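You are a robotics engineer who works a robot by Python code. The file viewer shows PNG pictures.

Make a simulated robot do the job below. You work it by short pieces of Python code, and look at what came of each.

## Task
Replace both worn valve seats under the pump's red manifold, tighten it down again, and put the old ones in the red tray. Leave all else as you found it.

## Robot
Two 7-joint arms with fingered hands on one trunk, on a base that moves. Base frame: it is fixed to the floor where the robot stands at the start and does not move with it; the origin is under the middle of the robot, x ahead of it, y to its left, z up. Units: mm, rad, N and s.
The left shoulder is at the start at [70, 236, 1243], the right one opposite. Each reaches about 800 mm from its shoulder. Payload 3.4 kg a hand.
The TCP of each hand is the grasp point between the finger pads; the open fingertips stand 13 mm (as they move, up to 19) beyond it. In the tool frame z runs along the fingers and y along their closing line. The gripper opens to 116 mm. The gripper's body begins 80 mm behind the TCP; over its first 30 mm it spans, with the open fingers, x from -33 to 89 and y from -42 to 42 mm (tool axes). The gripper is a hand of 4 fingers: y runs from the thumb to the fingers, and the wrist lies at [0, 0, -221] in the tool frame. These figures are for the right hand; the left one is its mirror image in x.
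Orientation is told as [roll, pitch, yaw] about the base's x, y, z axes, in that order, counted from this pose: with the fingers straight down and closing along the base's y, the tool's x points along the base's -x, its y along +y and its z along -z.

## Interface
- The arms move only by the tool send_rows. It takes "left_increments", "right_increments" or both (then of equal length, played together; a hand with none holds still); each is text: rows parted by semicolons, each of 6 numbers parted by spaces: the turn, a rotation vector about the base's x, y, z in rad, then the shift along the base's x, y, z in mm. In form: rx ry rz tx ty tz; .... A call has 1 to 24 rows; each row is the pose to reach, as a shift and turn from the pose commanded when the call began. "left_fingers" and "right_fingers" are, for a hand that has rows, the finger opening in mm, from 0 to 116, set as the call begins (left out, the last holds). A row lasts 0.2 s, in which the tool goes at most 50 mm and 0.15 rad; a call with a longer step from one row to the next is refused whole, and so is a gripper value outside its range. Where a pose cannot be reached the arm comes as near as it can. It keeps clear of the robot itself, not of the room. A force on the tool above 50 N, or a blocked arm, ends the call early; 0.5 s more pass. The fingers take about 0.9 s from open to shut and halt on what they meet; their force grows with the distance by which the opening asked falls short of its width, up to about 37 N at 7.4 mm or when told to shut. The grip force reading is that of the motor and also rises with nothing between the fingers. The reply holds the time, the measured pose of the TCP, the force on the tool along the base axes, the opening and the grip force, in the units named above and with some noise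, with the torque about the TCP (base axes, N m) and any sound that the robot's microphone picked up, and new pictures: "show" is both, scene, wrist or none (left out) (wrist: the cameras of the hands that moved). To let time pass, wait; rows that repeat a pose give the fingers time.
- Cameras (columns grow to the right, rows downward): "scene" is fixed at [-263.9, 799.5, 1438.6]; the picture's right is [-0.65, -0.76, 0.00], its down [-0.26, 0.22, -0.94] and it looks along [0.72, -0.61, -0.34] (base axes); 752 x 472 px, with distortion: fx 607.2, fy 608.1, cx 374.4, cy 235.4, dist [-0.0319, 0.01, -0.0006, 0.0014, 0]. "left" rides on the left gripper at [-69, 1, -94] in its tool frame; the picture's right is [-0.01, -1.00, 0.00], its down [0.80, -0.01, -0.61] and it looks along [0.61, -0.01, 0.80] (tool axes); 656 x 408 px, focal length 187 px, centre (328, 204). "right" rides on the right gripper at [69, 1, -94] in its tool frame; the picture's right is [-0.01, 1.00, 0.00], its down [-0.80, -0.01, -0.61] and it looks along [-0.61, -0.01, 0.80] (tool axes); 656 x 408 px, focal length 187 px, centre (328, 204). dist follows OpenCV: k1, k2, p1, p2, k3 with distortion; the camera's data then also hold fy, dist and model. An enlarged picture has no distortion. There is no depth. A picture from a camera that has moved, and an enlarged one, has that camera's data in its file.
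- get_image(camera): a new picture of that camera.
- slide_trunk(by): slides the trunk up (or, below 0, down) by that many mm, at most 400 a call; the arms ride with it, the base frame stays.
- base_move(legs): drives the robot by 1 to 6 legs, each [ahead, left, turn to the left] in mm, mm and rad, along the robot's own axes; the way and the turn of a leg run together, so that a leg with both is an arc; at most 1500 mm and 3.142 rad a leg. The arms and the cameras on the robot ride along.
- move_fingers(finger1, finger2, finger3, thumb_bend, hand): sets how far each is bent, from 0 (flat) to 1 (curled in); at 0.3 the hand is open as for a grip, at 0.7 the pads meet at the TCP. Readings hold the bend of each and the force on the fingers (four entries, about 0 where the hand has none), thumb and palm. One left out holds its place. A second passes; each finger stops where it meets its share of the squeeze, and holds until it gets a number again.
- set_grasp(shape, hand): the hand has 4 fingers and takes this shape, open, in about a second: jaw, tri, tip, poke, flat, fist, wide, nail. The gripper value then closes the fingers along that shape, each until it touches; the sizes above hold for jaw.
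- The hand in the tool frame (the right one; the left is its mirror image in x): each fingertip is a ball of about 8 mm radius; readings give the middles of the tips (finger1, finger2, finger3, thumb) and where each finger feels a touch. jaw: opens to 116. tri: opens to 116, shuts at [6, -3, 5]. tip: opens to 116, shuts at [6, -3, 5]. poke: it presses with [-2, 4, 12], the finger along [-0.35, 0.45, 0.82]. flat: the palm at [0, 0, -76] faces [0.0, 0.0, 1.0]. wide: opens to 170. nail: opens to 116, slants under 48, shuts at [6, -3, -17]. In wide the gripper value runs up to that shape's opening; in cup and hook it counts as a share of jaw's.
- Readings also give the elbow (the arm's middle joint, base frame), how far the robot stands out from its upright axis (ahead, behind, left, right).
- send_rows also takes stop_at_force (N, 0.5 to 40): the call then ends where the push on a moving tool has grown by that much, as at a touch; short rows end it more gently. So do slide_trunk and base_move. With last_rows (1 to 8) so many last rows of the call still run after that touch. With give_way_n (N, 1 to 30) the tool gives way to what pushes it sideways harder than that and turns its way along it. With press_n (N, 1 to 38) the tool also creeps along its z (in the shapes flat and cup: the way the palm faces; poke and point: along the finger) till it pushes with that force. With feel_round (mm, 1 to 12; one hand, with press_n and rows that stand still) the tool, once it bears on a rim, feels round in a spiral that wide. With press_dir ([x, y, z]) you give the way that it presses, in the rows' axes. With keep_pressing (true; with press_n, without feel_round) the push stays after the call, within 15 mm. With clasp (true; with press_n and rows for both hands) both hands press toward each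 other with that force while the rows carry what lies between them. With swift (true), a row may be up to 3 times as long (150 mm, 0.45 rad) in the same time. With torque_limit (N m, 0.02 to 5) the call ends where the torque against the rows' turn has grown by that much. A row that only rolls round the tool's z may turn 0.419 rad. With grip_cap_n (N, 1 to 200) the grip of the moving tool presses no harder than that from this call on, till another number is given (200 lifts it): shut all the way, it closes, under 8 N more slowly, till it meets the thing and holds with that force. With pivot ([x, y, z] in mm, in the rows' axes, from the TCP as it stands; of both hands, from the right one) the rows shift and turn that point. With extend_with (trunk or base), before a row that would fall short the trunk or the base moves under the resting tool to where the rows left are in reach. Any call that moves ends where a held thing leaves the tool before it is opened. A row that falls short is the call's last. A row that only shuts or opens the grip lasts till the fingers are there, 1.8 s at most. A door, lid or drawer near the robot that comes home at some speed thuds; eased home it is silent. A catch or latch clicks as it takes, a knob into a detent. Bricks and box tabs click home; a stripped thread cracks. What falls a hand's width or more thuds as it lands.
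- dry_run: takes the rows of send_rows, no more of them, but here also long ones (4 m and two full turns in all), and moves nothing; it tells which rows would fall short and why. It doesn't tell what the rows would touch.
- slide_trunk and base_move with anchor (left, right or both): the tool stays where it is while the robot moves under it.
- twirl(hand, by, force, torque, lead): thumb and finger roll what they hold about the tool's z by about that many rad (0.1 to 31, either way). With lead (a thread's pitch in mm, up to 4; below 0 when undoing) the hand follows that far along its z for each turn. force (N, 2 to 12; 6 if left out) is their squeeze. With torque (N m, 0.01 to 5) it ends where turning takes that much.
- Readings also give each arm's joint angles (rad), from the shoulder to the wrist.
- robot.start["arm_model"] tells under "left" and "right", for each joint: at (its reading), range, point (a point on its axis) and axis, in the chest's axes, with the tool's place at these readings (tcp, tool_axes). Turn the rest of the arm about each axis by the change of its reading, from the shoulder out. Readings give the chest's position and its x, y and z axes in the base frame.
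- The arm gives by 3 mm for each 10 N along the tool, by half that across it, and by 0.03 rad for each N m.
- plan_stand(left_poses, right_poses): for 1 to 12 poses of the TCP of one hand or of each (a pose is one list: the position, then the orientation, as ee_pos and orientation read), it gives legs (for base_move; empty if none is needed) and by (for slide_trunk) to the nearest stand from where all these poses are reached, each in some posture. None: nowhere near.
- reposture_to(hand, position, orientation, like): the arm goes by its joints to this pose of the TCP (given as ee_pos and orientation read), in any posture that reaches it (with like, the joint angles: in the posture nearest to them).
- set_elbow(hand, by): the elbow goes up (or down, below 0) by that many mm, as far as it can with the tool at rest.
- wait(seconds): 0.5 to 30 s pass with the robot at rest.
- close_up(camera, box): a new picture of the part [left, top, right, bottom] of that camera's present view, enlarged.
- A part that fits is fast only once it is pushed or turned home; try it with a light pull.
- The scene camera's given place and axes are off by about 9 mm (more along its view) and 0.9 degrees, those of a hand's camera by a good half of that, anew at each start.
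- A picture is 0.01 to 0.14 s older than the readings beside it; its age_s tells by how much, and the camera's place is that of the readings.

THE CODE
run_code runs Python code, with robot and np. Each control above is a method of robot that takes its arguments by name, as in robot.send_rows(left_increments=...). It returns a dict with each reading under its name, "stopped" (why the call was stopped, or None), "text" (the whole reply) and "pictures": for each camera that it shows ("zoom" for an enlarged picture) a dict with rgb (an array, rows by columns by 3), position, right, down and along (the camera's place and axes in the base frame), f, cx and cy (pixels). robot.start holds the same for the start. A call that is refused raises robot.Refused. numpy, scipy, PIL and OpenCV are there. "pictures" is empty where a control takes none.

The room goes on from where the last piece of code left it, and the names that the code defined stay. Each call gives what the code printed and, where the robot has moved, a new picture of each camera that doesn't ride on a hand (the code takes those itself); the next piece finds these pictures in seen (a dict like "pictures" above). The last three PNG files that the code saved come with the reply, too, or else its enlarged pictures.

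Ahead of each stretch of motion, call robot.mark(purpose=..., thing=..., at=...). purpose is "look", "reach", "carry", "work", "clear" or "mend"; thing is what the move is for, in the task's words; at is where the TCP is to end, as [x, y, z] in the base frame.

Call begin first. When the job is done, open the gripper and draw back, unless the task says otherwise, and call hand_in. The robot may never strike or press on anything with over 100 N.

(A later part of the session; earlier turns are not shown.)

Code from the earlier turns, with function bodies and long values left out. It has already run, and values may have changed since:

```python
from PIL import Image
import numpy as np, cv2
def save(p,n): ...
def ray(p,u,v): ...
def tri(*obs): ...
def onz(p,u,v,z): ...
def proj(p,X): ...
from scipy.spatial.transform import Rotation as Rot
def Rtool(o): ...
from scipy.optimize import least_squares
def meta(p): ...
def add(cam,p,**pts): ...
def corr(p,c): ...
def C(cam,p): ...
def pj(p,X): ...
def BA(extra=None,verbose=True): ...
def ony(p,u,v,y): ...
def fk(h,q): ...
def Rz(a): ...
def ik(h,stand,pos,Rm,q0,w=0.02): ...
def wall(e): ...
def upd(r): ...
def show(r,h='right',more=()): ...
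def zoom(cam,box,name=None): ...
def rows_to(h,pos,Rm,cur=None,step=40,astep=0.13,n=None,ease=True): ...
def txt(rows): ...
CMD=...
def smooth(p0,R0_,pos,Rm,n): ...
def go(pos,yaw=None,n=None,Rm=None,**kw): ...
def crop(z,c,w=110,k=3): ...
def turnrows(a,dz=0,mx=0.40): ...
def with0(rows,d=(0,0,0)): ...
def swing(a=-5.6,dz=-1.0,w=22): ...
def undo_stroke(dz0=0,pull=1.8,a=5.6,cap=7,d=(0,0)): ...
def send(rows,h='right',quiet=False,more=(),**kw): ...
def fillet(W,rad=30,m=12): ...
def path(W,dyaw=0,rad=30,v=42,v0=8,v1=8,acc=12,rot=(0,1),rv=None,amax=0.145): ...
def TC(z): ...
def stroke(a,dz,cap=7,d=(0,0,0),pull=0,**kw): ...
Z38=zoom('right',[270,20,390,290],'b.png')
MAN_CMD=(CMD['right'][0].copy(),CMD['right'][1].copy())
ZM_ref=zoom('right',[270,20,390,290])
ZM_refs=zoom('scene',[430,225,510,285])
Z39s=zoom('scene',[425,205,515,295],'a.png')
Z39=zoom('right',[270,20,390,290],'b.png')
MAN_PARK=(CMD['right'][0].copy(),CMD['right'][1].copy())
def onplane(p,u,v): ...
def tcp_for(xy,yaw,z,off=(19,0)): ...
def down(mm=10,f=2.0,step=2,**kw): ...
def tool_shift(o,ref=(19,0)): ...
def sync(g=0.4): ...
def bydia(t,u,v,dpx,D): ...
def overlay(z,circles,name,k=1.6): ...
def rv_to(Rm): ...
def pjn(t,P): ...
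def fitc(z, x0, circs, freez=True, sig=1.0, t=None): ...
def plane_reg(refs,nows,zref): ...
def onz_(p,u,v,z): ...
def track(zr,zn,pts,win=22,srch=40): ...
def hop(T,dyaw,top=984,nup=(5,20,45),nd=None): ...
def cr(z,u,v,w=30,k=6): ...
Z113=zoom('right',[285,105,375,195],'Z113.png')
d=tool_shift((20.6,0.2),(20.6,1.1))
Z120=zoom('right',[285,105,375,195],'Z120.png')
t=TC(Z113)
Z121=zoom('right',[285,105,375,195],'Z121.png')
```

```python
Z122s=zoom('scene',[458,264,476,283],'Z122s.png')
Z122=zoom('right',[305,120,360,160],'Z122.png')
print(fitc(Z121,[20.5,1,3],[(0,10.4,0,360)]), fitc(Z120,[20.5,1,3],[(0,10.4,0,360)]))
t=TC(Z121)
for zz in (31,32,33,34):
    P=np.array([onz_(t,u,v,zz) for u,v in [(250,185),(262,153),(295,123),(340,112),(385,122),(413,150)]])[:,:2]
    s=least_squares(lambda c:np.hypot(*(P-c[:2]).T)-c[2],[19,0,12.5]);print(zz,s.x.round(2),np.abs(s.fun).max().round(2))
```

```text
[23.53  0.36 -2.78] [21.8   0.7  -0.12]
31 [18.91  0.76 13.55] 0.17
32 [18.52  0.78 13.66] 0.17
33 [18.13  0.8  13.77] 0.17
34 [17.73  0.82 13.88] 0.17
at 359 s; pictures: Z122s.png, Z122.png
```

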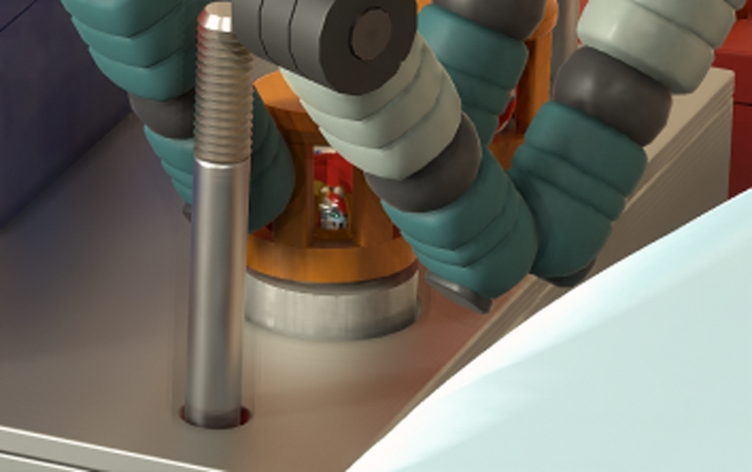

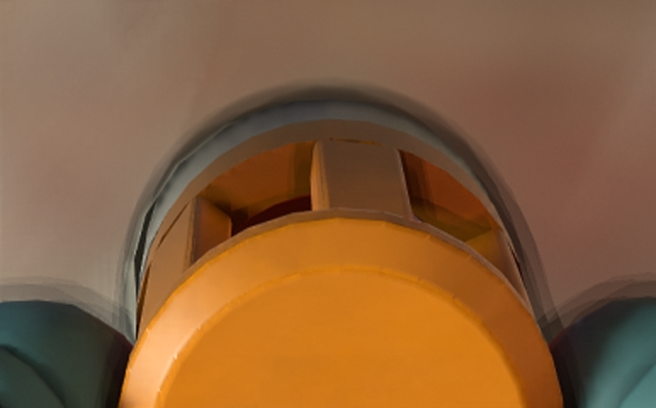

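```python
d=tool_shift((19.2,1.0),(20.6,1.0))
r=send([np.r_[0,0,0,d[:2]*0.7,0],np.r_[0,0,0,d[:2],-0.3]],more=('finger forces',))
Z123=zoom('right',[285,105,375,195],'Z123.png')
Z123s=zoom('scene',[450,250,490,290],'Z123s.png')
```

```text
clock=359.9; stopped=None; ee_pos=[513.6, -154.0, 943.7]; orientation=[0.003, -0.003, 3.009]; contact_force=[0.1, -0.3, 0.7]; wrist_torque=[0.01, -0.01, 0.03]; grip_width=11.8; gripper_force=3.8; finger forces=[4.0, 0.0, 0.1, 0.1, 4.3, 0.0]
at 360 s; pictures: scene, Z123.png, Z123s.png
```

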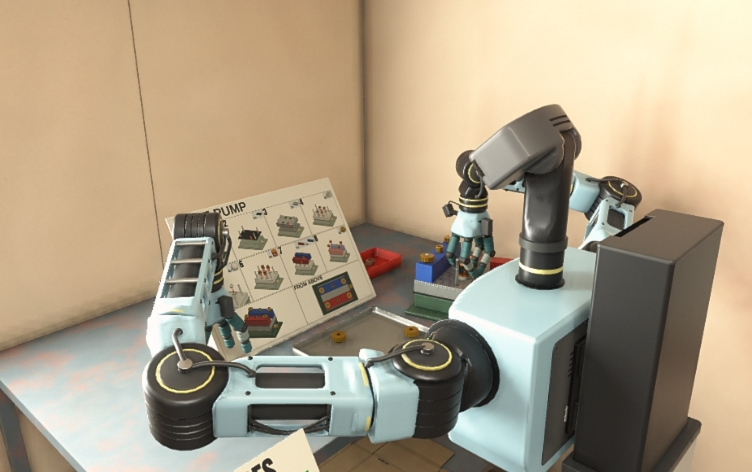

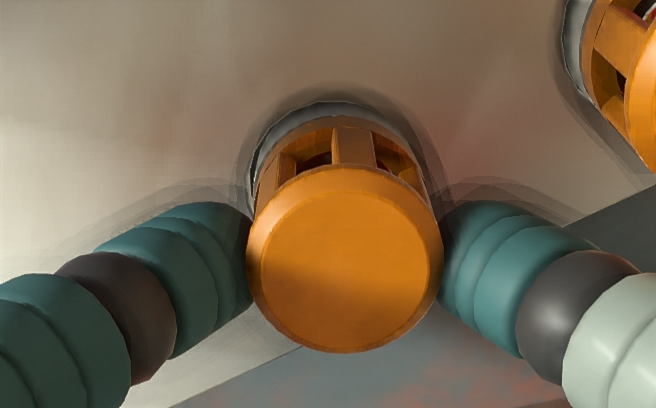

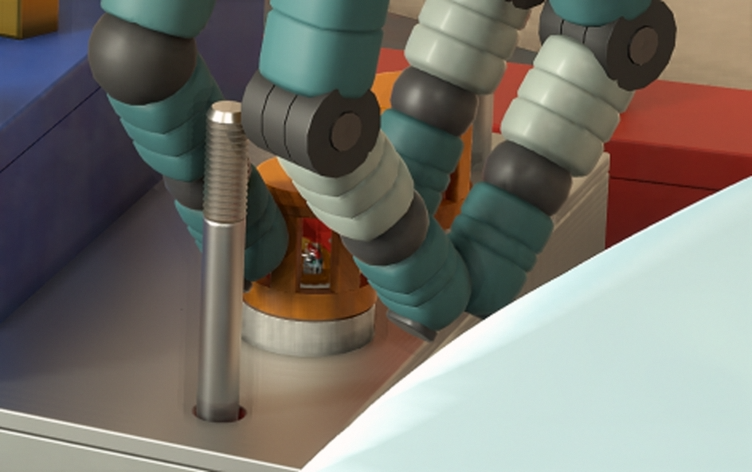

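```python
robot.mark(purpose='clear',thing='ball cage 1',at=[513.6,-153.5,1012])
r=send([np.zeros(6),np.zeros(6),np.r_[0,0,0,0,0,2],np.r_[0,0,0,0,0,10],np.r_[0,0,0,0,0,24]],right_fingers=37,more=('finger forces',))
Z124=zoom('right',[270,90,420,230],'Z124.png')
Z124s=zoom('scene',[450,250,490,290],'Z124s.png')
print(MAN_PARK,MAN_CMD)
```

```text
clock=362.4; stopped=None; ee_pos=[515.1, -155.0, 967.2]; orientation=[0.003, -0.003, 3.009]; contact_force=[0.3, -0.6, 0.5]; wrist_torque=[-0.01, 0.0, 0.03]; grip_width=37.7; gripper_force=0.0; finger forces=[0.1, 0.0, 0.1, 0.0, 0.0, 0.0]
(array([ 625. , -360.1,  873.6]), array([[-0.87899535, -0.47681897,  0.00329223],
       [-0.47677896,  0.87898104,  0.00861152],
       [-0.00699994,  0.00599982, -0.9999575 ]])) (array([ 542.8, -179.6,  951. ]), array([[ 0.34607779, -0.93820374, -0.00197644],
       [-0.93820102, -0.34608199,  0.00246853],
       [-0.003     ,  0.001     , -0.999995  ]]))
at 362 s; pictures: scene, Z124.png, Z124s.png
```

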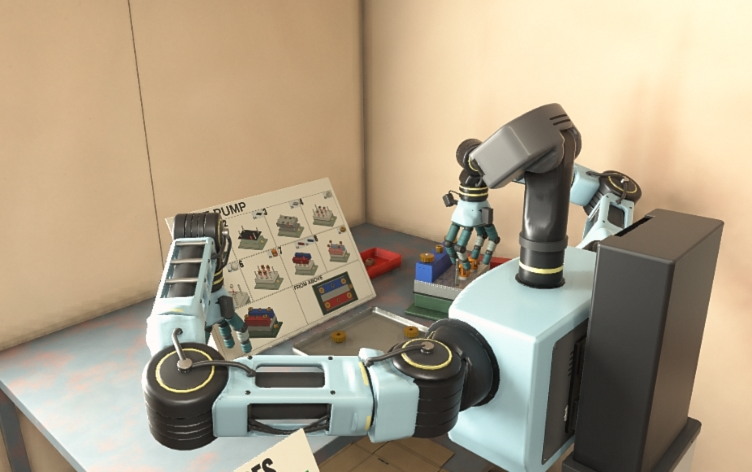

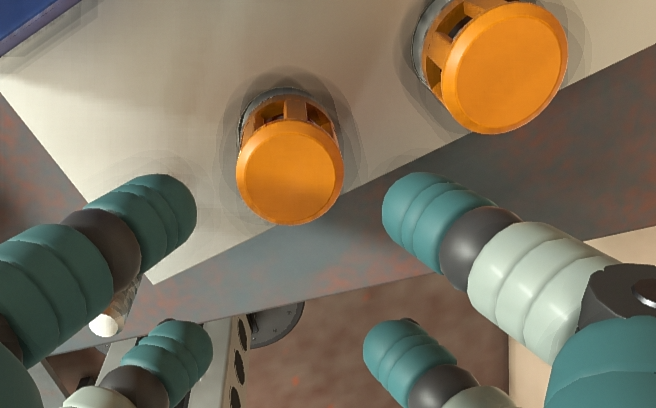

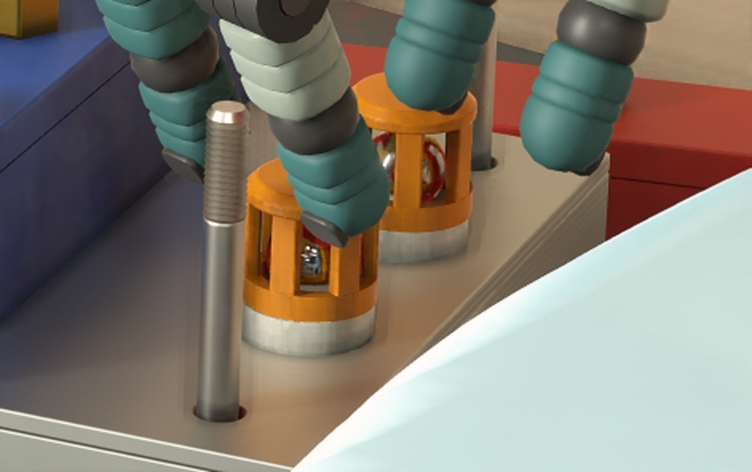

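```python
p=CMD['right'][0]
robot.mark(purpose='reach',thing='red manifold',at=[625,-360,874])
W=[np.r_[p[:2],1016],np.r_[625,-360.1,1016],np.r_[625,-360.1,935]]
rv=rv_to(Rtool([0,0,0.497]));print(rv)
rw=path(W,rv=rv,rad=30,v0=20,v1=10,rot=(0.09,1.0))
print(len(rw));print(np.round([np.r_[a[2],a[3:]+p] for a in rw],2))
print(robot.dry_run(right_increments=txt(rw))['text'][:600])
for n,z in (('ZM_ref',ZM_ref),('ZM_refs',ZM_refs),('Z38',Z38)): Image.fromarray(z['rgb']).save(n+'.png')
```

```text
[ 0.         -0.         -2.50845697]
20
[[  -0.    513.54 -153.31  975.86]
 [  -0.03  513.64 -153.5   990.51]
 [  -0.17  516.93 -159.61 1008.03]
 [  -0.3   525.09 -174.73 1015.68]
 [  -0.44  534.21 -191.65 1016.  ]
 [  -0.58  543.33 -208.58 1016.  ]
 [  -0.72  552.46 -225.51 1016.  ]
 [  -0.85  561.58 -242.44 1016.  ]
 [  -0.99  570.71 -259.37 1016.  ]
 [  -1.13  579.83 -276.3  1016.  ]
 [  -1.27  588.96 -293.23 1016.  ]
 [  -1.41  598.08 -310.16 1016.  ]
 [  -1.54  607.21 -327.09 1016.  ]
 [  -1.68  616.27 -343.9  1014.51]
 [  -1.82  623.28 -356.9  1003.13]
 [  -1.96  625.   -360.1   984.45]
 [  -2.09  625.   -360.1   965.22]
 [  -2.23  625.   -360.1   949.65]
 [  -2.37  625.   -360.1   939.58]
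 [  -2.51  625.   -360.1   935.  ]]
every row is in reach
right fingertips at the last pose, as now bent (base frame): [[595.0, -346.0, 930.0], [629.0, -329.0, 930.0], [654.0, -375.0, 930.0], [621.0, -393.0, 931.0]]
at 362 s; pictures: scene, ZM_ref.png, ZM_refs.png, Z38.png
```

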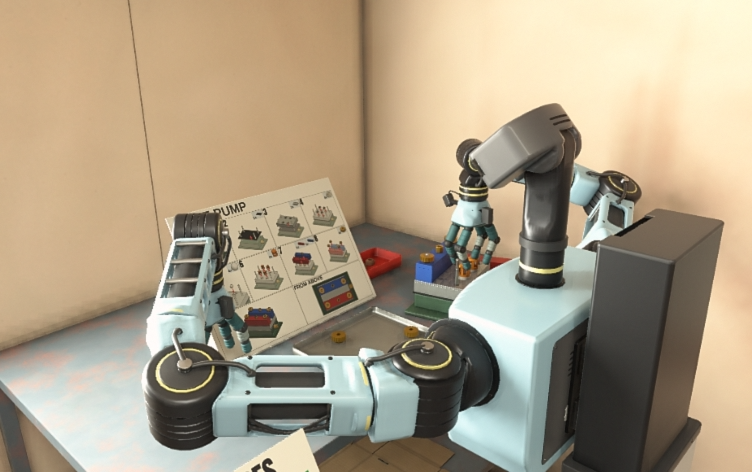

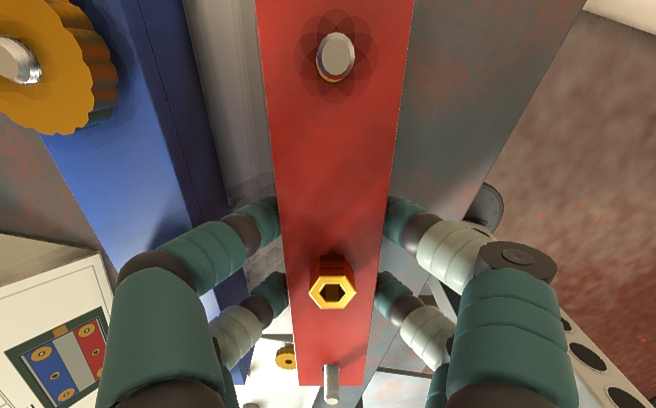

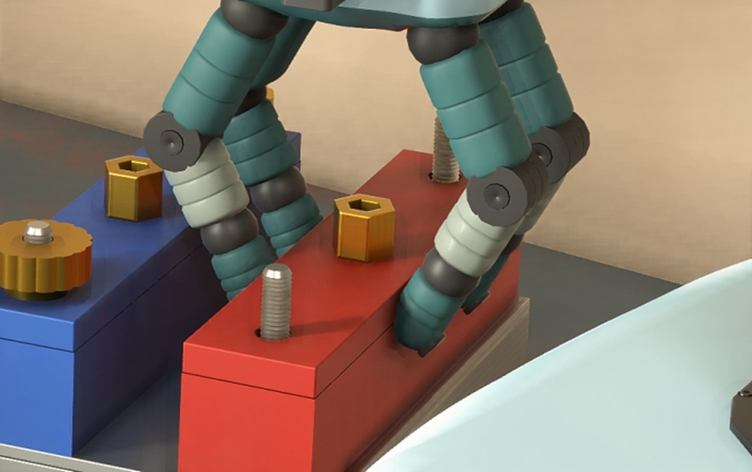

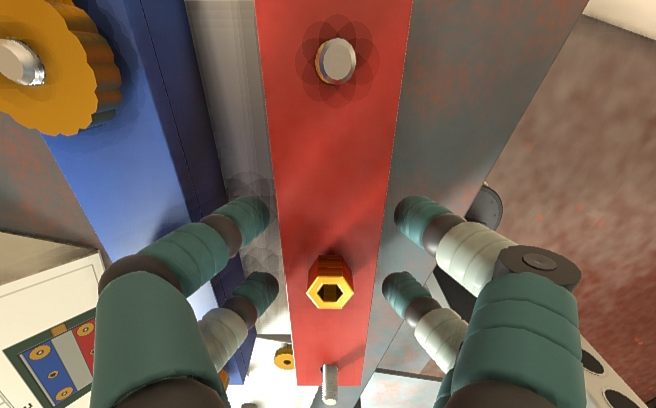

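```python
r=send(rw,more=('elbow',))
r=robot.set_grasp(shape='jaw',hand='right');upd(r);show(r,'right',('finger forces',))
Z125=zoom('right',[270,20,390,290],'Z125.png')
G=robot.get_image(camera='right')['pictures']['right'];save(G,'G125.png')
```

```text
clock=366.8; stopped=None; ee_pos=[624.6, -360.6, 935.2]; orientation=[0.007, -0.002, 0.494]; contact_force=[-0.1, 0.5, -0.5]; wrist_torque=[-0.02, 0.01, -0.02]; grip_width=37.7; gripper_force=0.0; elbow=[327.5, -378.1, 1082.6]
clock=367.7; stopped=None; ee_pos=[624.6, -360.5, 935.5]; orientation=[0.008, -0.002, 0.498]; contact_force=[0.8, 0.0, -0.6]; wrist_torque=[0.01, -0.01, 0.02]; grip_width=115.8; gripper_force=0.0; finger forces=[0.0, 0.1, 0.0, 0.0, 0.0, 0.0]
at 368 s; pictures: scene, Z125.png, G125.png
```

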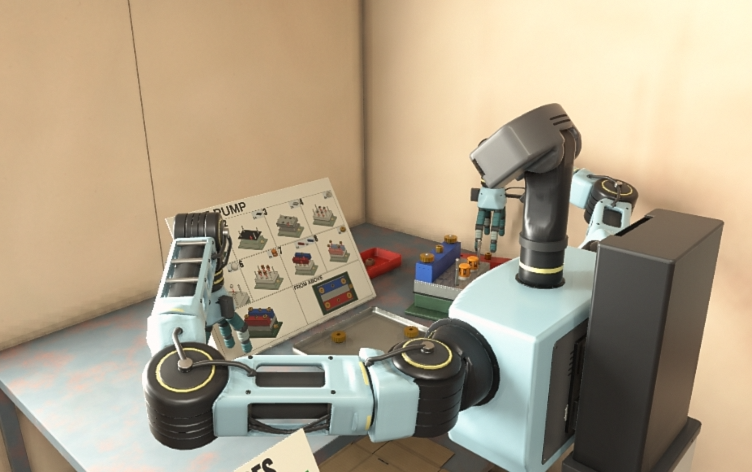

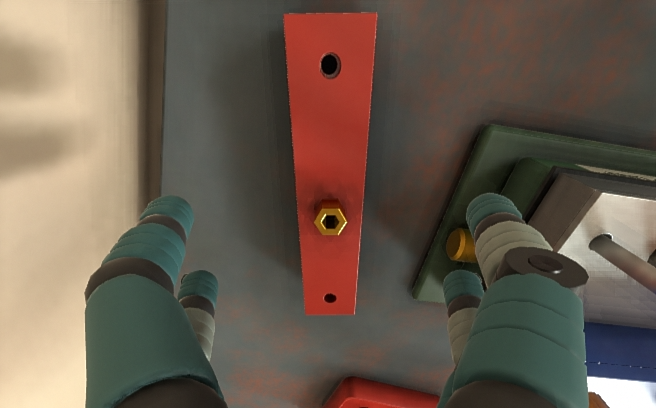

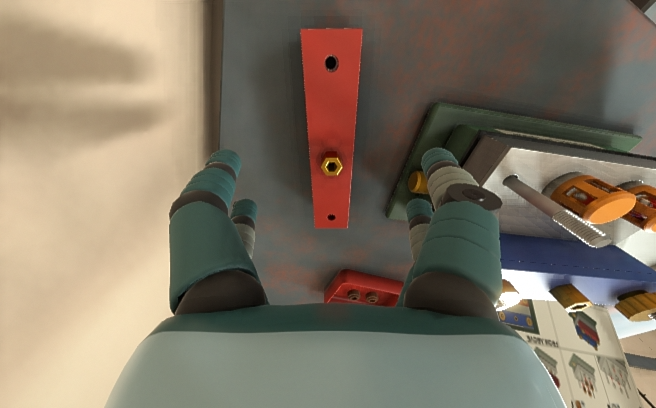

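```python
t=TC(Z125)
for zz in (60,61,62):
    print(zz,[onz_(t,u,v,zz)[:2].round(1) for u,v in [(330.5,64.5),(330,298),(284.5,14),(377,13),(304,314.5),(355,314.5)]])
t=TC(ZM_ref)
for zz in (-1,0,1):
    print('ref',zz,[onz_(t,u,v,zz)[:2].round(1) for u,v in [(335.5,62),(255,0),(414,0),(299,385),(363,385.5)]])
```

```text
60 [array([66.5,  0.3]), array([-68.4,   1. ]), array([ 82.6, -18.2]), array([82.7, 18.6]), array([-85.1, -18.6]), array([-85.1,  20.1])]
61 [array([66.4,  0.3]), array([-69.3,   1. ]), array([ 82.7, -18.3]), array([82.8, 18.8]), array([-86.1, -18.7]), array([-86.1,  20.3])]
62 [array([66.4,  0.3]), array([-70.2,   1.1]), array([ 82.8, -18.4]), array([82.9, 18.9]), array([-87.1, -18.8]), array([-87.1,  20.4])]
ref -1 [array([67.6,  0.8]), array([ 79.2, -18.3]), array([79.1, 19. ]), array([-81.7, -17.5]), array([-82.1,  19.7])]
ref 0 [array([67.6,  0.9]), array([ 79.3, -18.5]), array([79.2, 19.3]), array([-83.3, -17.7]), array([-83.7,  19.9])]
ref 1 [array([67.5,  0.9]), array([ 79.5, -18.7]), array([79.3, 19.5]), array([-84.9, -17.9]), array([-85.4,  20.1])]
at 368 s; pictures: none, as the robot has not moved
```

```python
d=CMD['right'][1]@np.array([-0.7,0.4,0]);p=CMD['right'][0]
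r=send([np.r_[0,0,0,d[:2]*k,-z] for k,z in ((.3,8),(.6,24),(1,42),(1,54),(1,59.5),(1,60.5))],right_fingers=50,more=('finger forces',))
Z126=zoom('right',[270,20,390,290],'Z126.png')
```

```text
clock=369.5; stopped=None; ee_pos=[625.5, -360.0, 874.0]; orientation=[0.008, -0.002, 0.498]; contact_force=[-0.4, -0.8, 0.5]; wrist_torque=[0.02, -0.03, 0.02]; grip_width=48.3; gripper_force=0.1; finger forces=[0.0, 0.0, 0.1, 0.0, 0.0, 0.0]
at 369 s; pictures: scene, Z126.png
```

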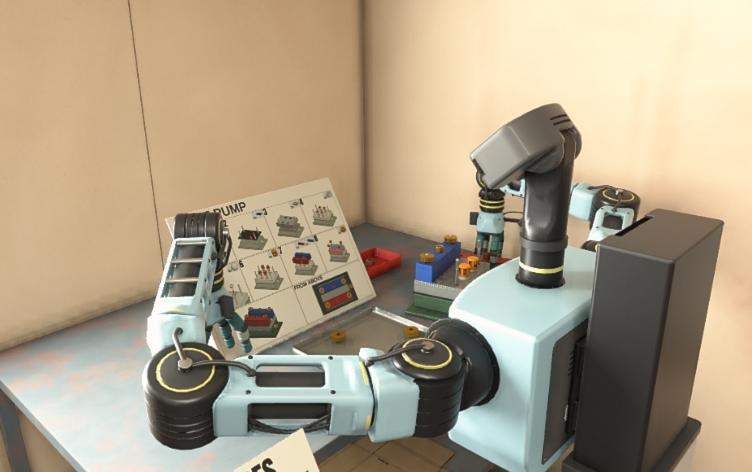

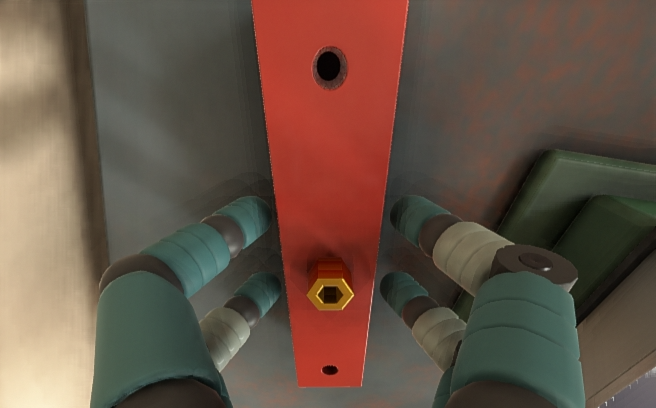

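```python
r=send([np.zeros(6)]*4,right_fingers=0,grip_cap_n=30,more=('finger forces',))
Z127=zoom('right',[270,20,390,290],'Z127.png')
for n,z in (('Z39',Z39),('Z39s',Z39s)): Image.fromarray(z['rgb']).save(n+'.png')
```

```text
clock=371.2; stopped=None; ee_pos=[624.0, -359.2, 874.5]; orientation=[0.01, -0.004, 0.499]; contact_force=[-1.5, 0.1, 1.6]; wrist_torque=[0.07, 0.0, 0.05]; grip_width=33.9; gripper_force=29.9; finger forces=[28.4, 27.7, 26.4, 0.1, 29.4, 0.0]
at 371 s; pictures: scene, Z127.png, Z39.png, Z39s.png
```

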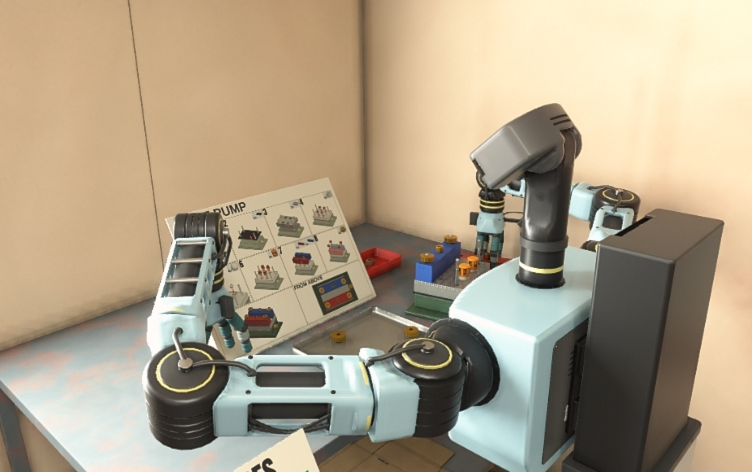

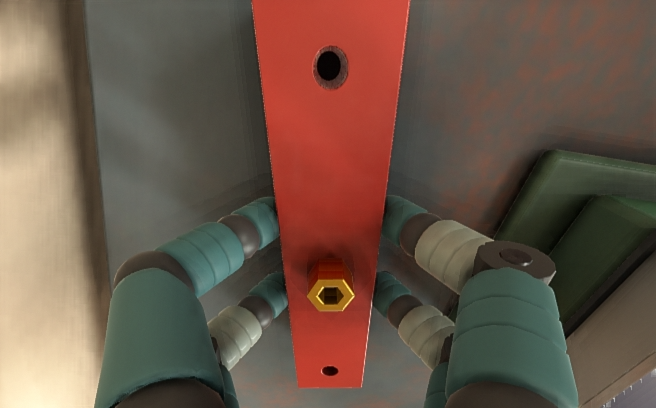

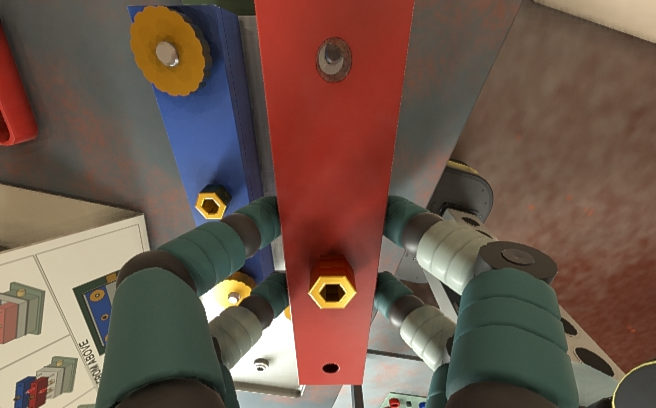

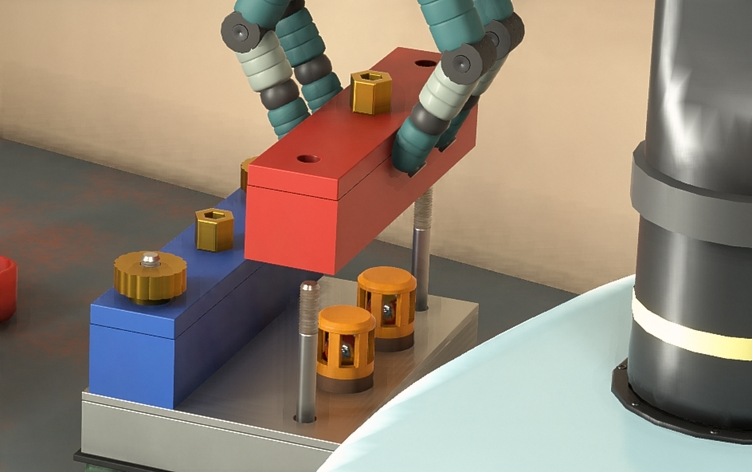

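```python
for z,pts,nm in ((Z127,[(330,67),(330,371)],'now'),(Z39,[(334.5,60),(331,368)],'ref')):
    t=TC(z);print(nm,[onz_(t,u,v,0)[:2].round(2) for u,v in pts])
hn=np.array([onz_(TC(Z127),u,v,0)[:2] for u,v in [(330,67),(330,371)]]);hr=np.array([onz_(TC(Z39),u,v,0)[:2] for u,v in [(334.5,60),(331,368)]])
dc=hr.mean(0)-hn.mean(0);a=lambda h:np.arctan2(*(h[0]-h[1])[::-1]);da=a(hr)-a(hn);print(dc,da)
T=MAN_CMD[0].copy();T[2]=1020;T+=MAN_CMD[1]@np.r_[dc,0]
Rt=Rot.from_rotvec([0,0,-da]).as_matrix()@MAN_CMD[1]
p=CMD['right'][0]
robot.mark(purpose='carry',thing='red manifold',at=[T[0],T[1],951])
W=[np.r_[p[:2],1040],np.r_[T[:2],1040],T]
rw=path(W,rv=rv_to(Rt),rad=30,v0=5,v1=4,acc=9,v=36,rot=(0.2,0.9))
print(T,len(rw));print(np.round([np.r_[a[:3],a[3:]+p] for a in rw],2))
print(robot.dry_run(right_increments=txt(rw))['text'][:300])
```

```text
now [array([66.5 , -0.57]), array([-69.37,   0.4 ])]
ref [array([67.97,  0.59]), array([-66.58,   0.93])]
[2.12849159 0.84896403] 0.004652980098597681
[ 542.74012244 -181.89076415 1019.99446349] 15
[[   0.     -0.      0.    625.42 -359.41  879.06]
 [   0.     -0.      0.    625.42 -359.41  891.84]
 [   0.     -0.      0.    625.42 -359.41  912.83]
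 [   0.     -0.      0.14  625.42 -359.41  942.03]
 [   0.     -0.      0.27  625.42 -359.41  974.89]
 [   0.     -0.      0.41  625.42 -359.41 1007.74]
 [   0.     -0.      0.54  620.13 -348.06 1036.21]
 [   0.     -0.      0.68  606.51 -318.81 1040.  ]
 [   0.     -0.      0.81  592.64 -289.02 1040.  ]
 [   0.     -0.      0.95  578.77 -259.24 1040.  ]
 [   0.     -0.      1.08  564.9  -229.46 1040.  ]
 [   0.     -0.      1.22  552.95 -203.82 1039.79]
 [   0.     -0.      1.35  544.99 -186.73 1033.9 ]
 [   0.     -0.      1.42  542.8  -182.01 1023.64]
 [   0.     -0.      1.42  542.74 -181.89 1019.99]]
every row is in reach
right fingertips at the last pose, as now bent (base frame): [[527.0, -208.0, 1015.0], [514.0, -172.0, 1015.0], [558.0, -156.0, 1016.0], [571.0, -192.0, 1016.0]]
at 371 s; pictures: scene
```

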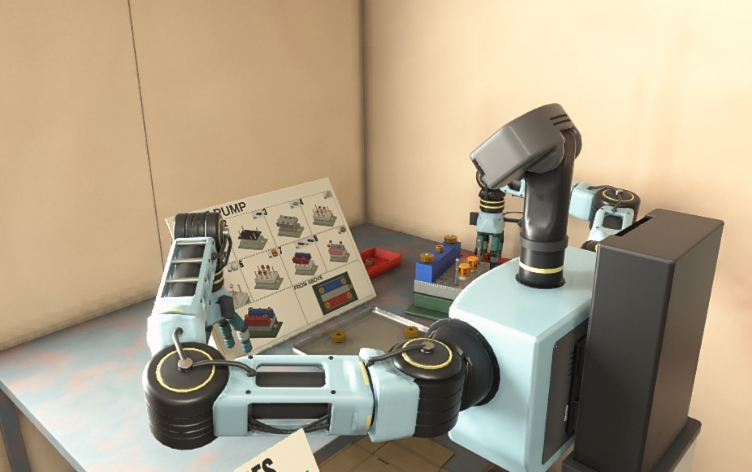

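```python
r=send(rw,more=('finger forces','elbow'))
Z128=zoom('right',[270,20,390,290],'Z128.png')
Z128b=zoom('right',[305,40,360,85],'Z128b.png')
Z128s=zoom('scene',[425,205,515,295],'Z128s.png')
print(Z39s['f'],Z39s['cx'],Z39s['cy'],Z128s['f'],Z128s['cx'],Z128s['cy'])
```

```text
clock=374.7; stopped=None; ee_pos=[540.8, -182.3, 1018.7]; orientation=[0.005, -0.01, 1.924]; contact_force=[1.3, 0.9, -4.3]; wrist_torque=[-0.03, -0.03, -0.02]; grip_width=33.9; gripper_force=30.2; finger forces=[29.3, 26.7, 26.4, 0.1, 29.3, 0.1]; elbow=[329.8, -363.2, 1118.8]
3181.3 -125.3 159.0 3181.3 -125.3 159.0
at 375 s; pictures: scene, Z128.png, Z128b.png, Z128s.png
```

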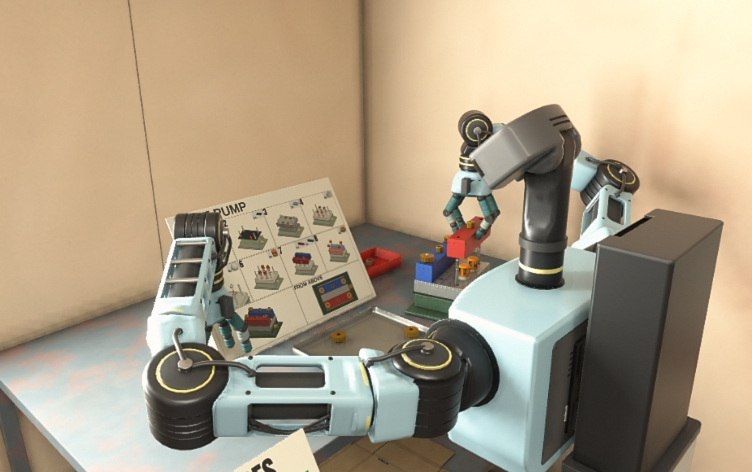

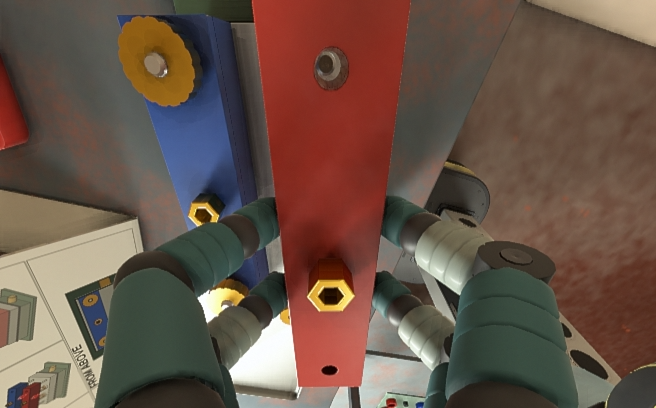

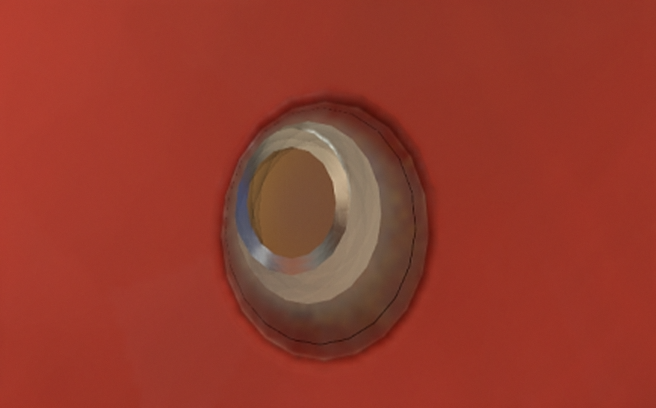

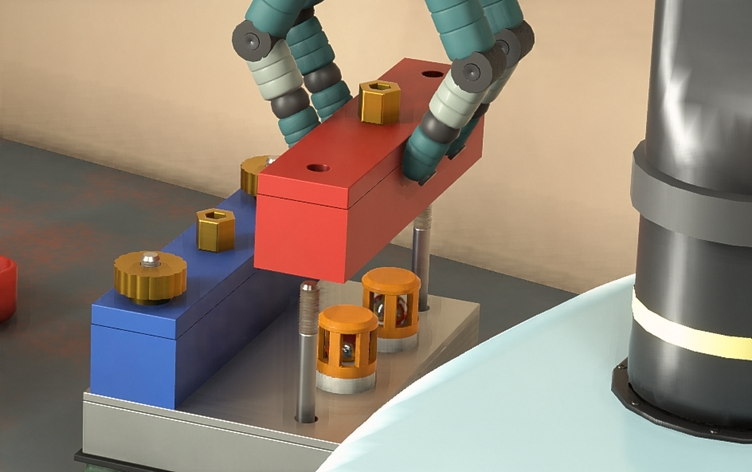

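```python
Z129a=zoom('scene',[445,232,485,292],'Z129a.png')
Z129b=zoom('scene',[466,212,506,272],'Z129b.png')
t=TC(Z128b)
print('stud',onz_(t,292,203,49).round(2),'hole bottom',onz_(t,311,212,40).round(2),'hole top',onz_(t,325,230,-0.4).round(2))
print('dia',onz_(t,381,212,40)-onz_(t,241,212,40),onz_(t,428,230,-.4)-onz_(t,222,230,-.4))
```

```text
stud [66.72 -1.75 49.  ] hole bottom [66.34 -0.54 40.  ] hole top [66.19 -0.23 -0.4 ]
dia [-0.03106421  8.79924244  0.        ] [-0.03182508  9.07621486  0.        ]
at 375 s; pictures: Z129a.png, Z129b.png
```

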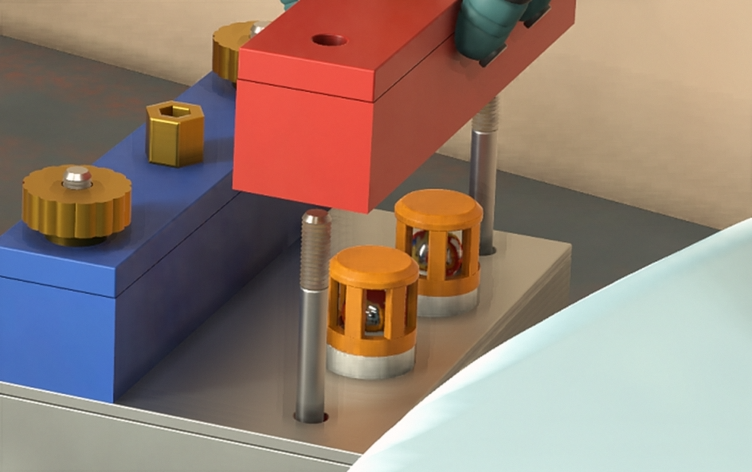

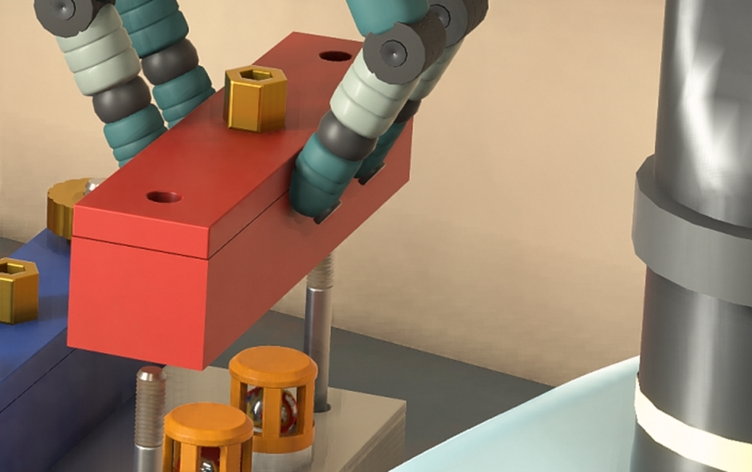

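```python
Rm=CMD['right'][1];d=Rm@np.array([0.3,-1.0,0]);rvv=Rot.from_rotvec([0,0,1.924]).as_matrix()@np.array([0.005,0.004,0])
r=send([np.r_[rvv*k,d[:2]*k,-z] for k,z in ((.6,2),(1,4.5),(1,6))],pivot=[0,0,-40],more=('finger forces',))
def manlook(n):
    zb=zoom('right',[305,40,360,85],n+'h.png');za=zoom('scene',[445,232,485,292],n+'a.png');zc=zoom('scene',[466,212,506,272],n+'b.png');return zb,za,zc
Z130=manlook('Z130')
```

```text
clock=375.5; stopped=None; ee_pos=[542.8, -183.4, 1013.9]; orientation=[0.014, -0.005, 1.922]; contact_force=[-0.1, 0.4, -5.1]; wrist_torque=[-0.03, -0.01, 0.0]; grip_width=33.9; gripper_force=30.2; finger forces=[29.1, 26.7, 26.5, 0.0, 29.4, 0.0]
at 375 s; pictures: scene, Z130h.png, Z130a.png, Z130b.png
```

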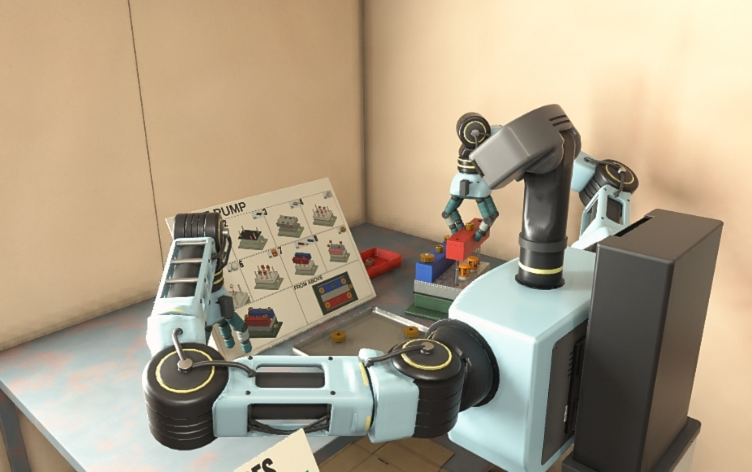

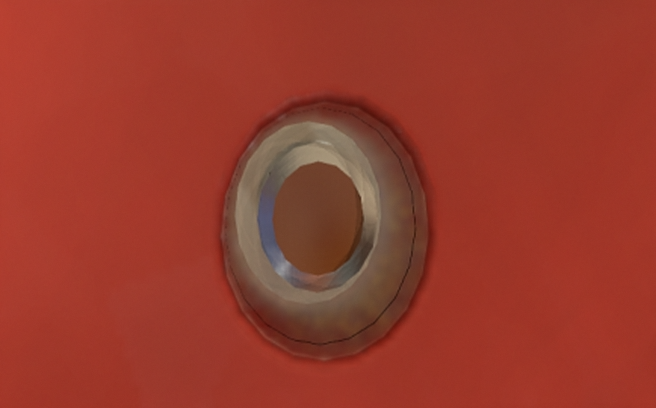

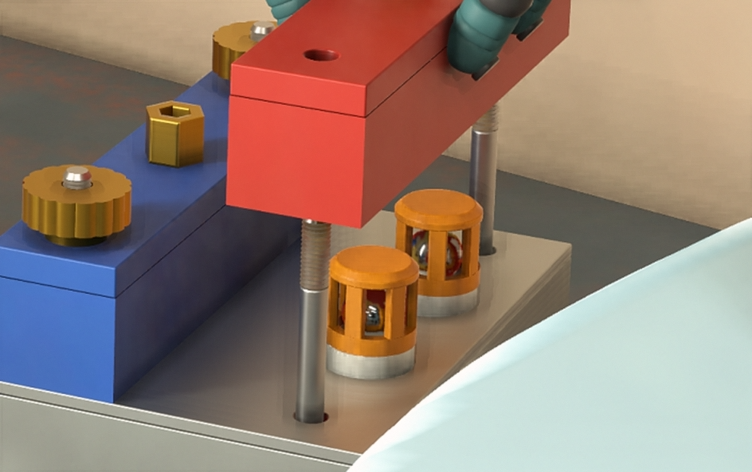

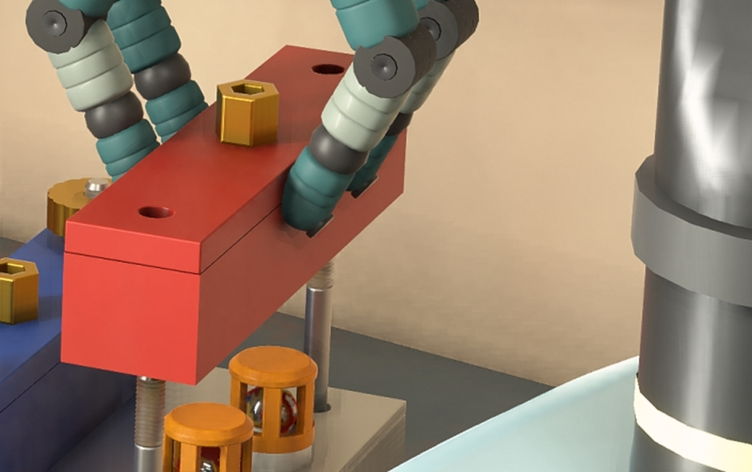

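```python
d=CMD['right'][1]@np.array([-0.15,0.25,0])
r=send([np.r_[0,0,0,d[:2],-z] for z in (1.5,3.5,5.5,8,12,17,22,27,30)],stop_at_force=5,more=('finger forces',))
Z131=manlook('Z131')
```

```text
clock=377.0; stopped=stopped in row 5 (right hand): the force on the tool changed by as much as was asked; the commanded pose now lies on the row's line, as far along as the tool got; ee_pos=[544.8, -181.5, 1008.2]; orientation=[0.016, -0.004, 1.924]; contact_force=[-2.4, 0.6, -5.1]; wrist_torque=[-0.04, 0.06, 0.05]; grip_width=34.4; gripper_force=30.3; finger forces=[29.5, 27.5, 26.0, 0.1, 29.8, 0.1]
   >> ["stopped in row 5 (right hand): the force on the tool changed by as much as was asked; the commanded pose now lies on the row's line, as far along as the tool got"]
at 377 s; pictures: scene, Z131h.png, Z131a.png, Z131b.png
```

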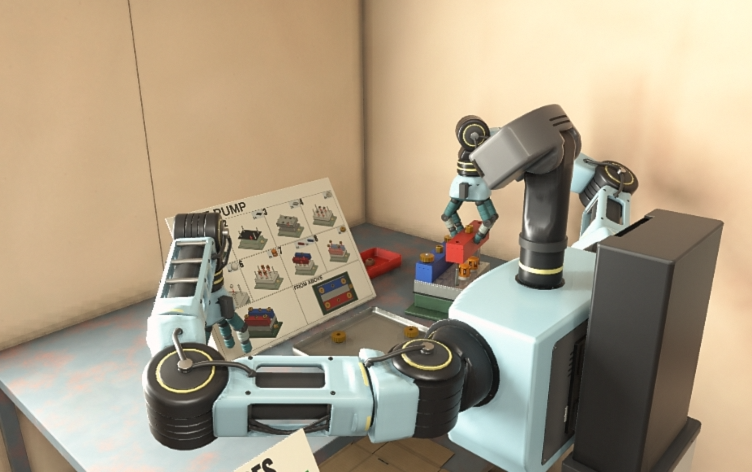

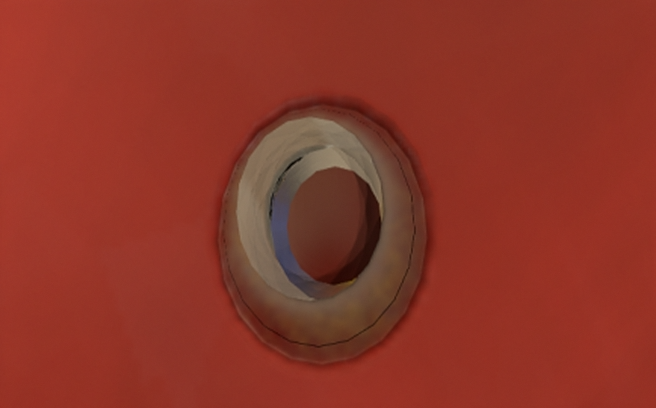

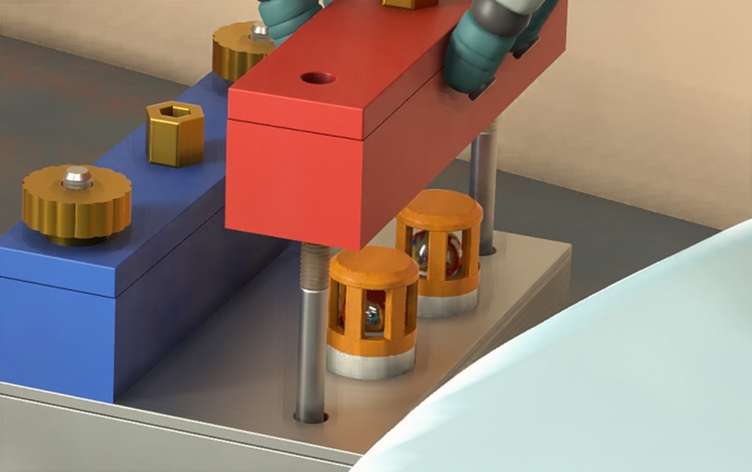

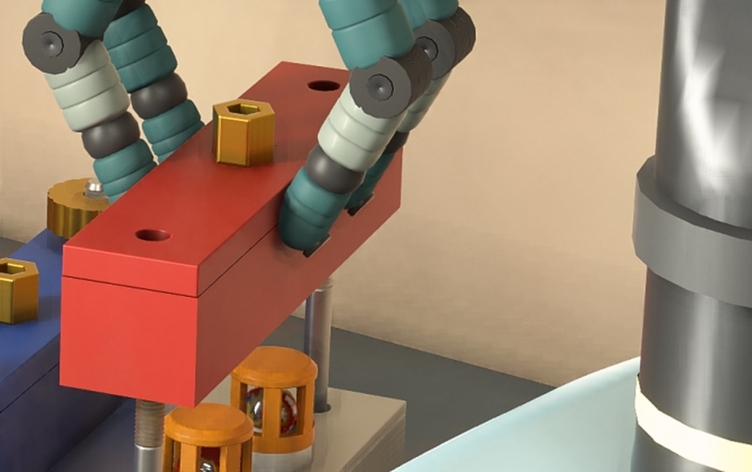

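```python
d=CMD['right'][1]@np.array([-0.5,1.1,0])
r=send([np.r_[0,0,0,d[:2],0.3],np.r_[0,0,0,d[:2],0]],more=('finger forces',))
Z132=manlook('Z132')
```

```text
clock=377.7; stopped=None; ee_pos=[543.7, -181.2, 1008.0]; orientation=[0.013, -0.004, 1.92]; contact_force=[0.2, 0.1, -4.4]; wrist_torque=[-0.01, 0.01, -0.01]; grip_width=34.4; gripper_force=29.8; finger forces=[29.6, 27.0, 26.7, 0.0, 30.0, 0.1]
at 378 s; pictures: scene, Z132h.png, Z132a.png, Z132b.png
```

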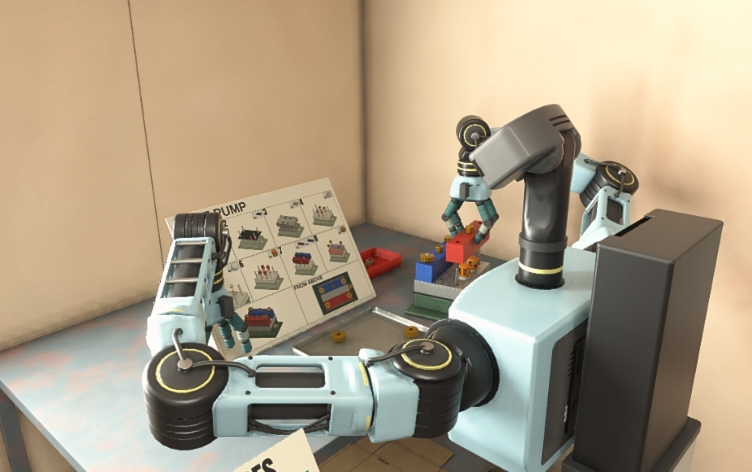

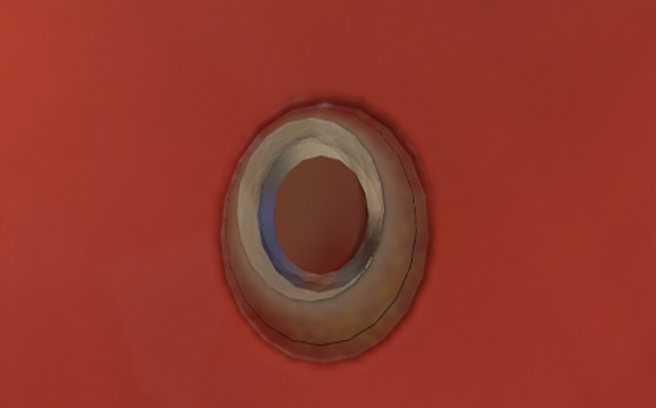

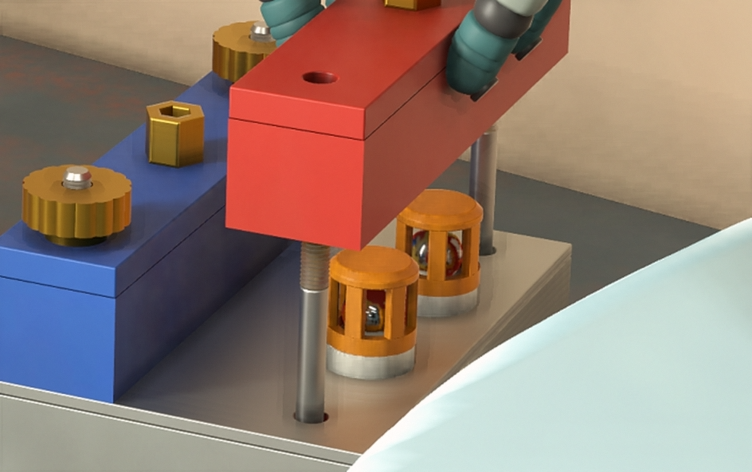

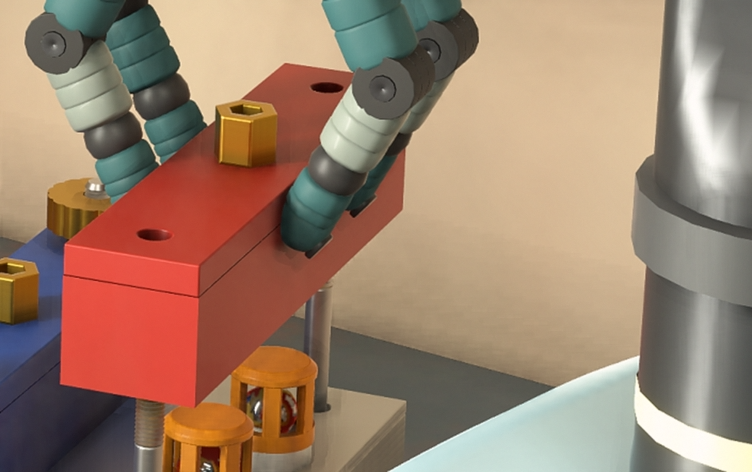

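```python
d=CMD['right'][1]@np.array([-0.2,0.3,0])
r=send([np.r_[0,0,0,d[:2],-z] for z in (1.5,4,8,13,18,22,24)],stop_at_force=6,more=('finger forces',))
Z133=manlook('Z133')
```

```text
clock=379.5; stopped=None; ee_pos=[541.9, -181.9, 985.8]; orientation=[0.013, -0.004, 1.918]; contact_force=[1.6, -2.4, -3.6]; wrist_torque=[0.01, -0.01, -0.01]; grip_width=34.4; gripper_force=29.4; finger forces=[29.2, 27.4, 27.3, 0.1, 29.5, 0.1]
at 379 s; pictures: scene, Z133h.png, Z133a.png, Z133b.png
```

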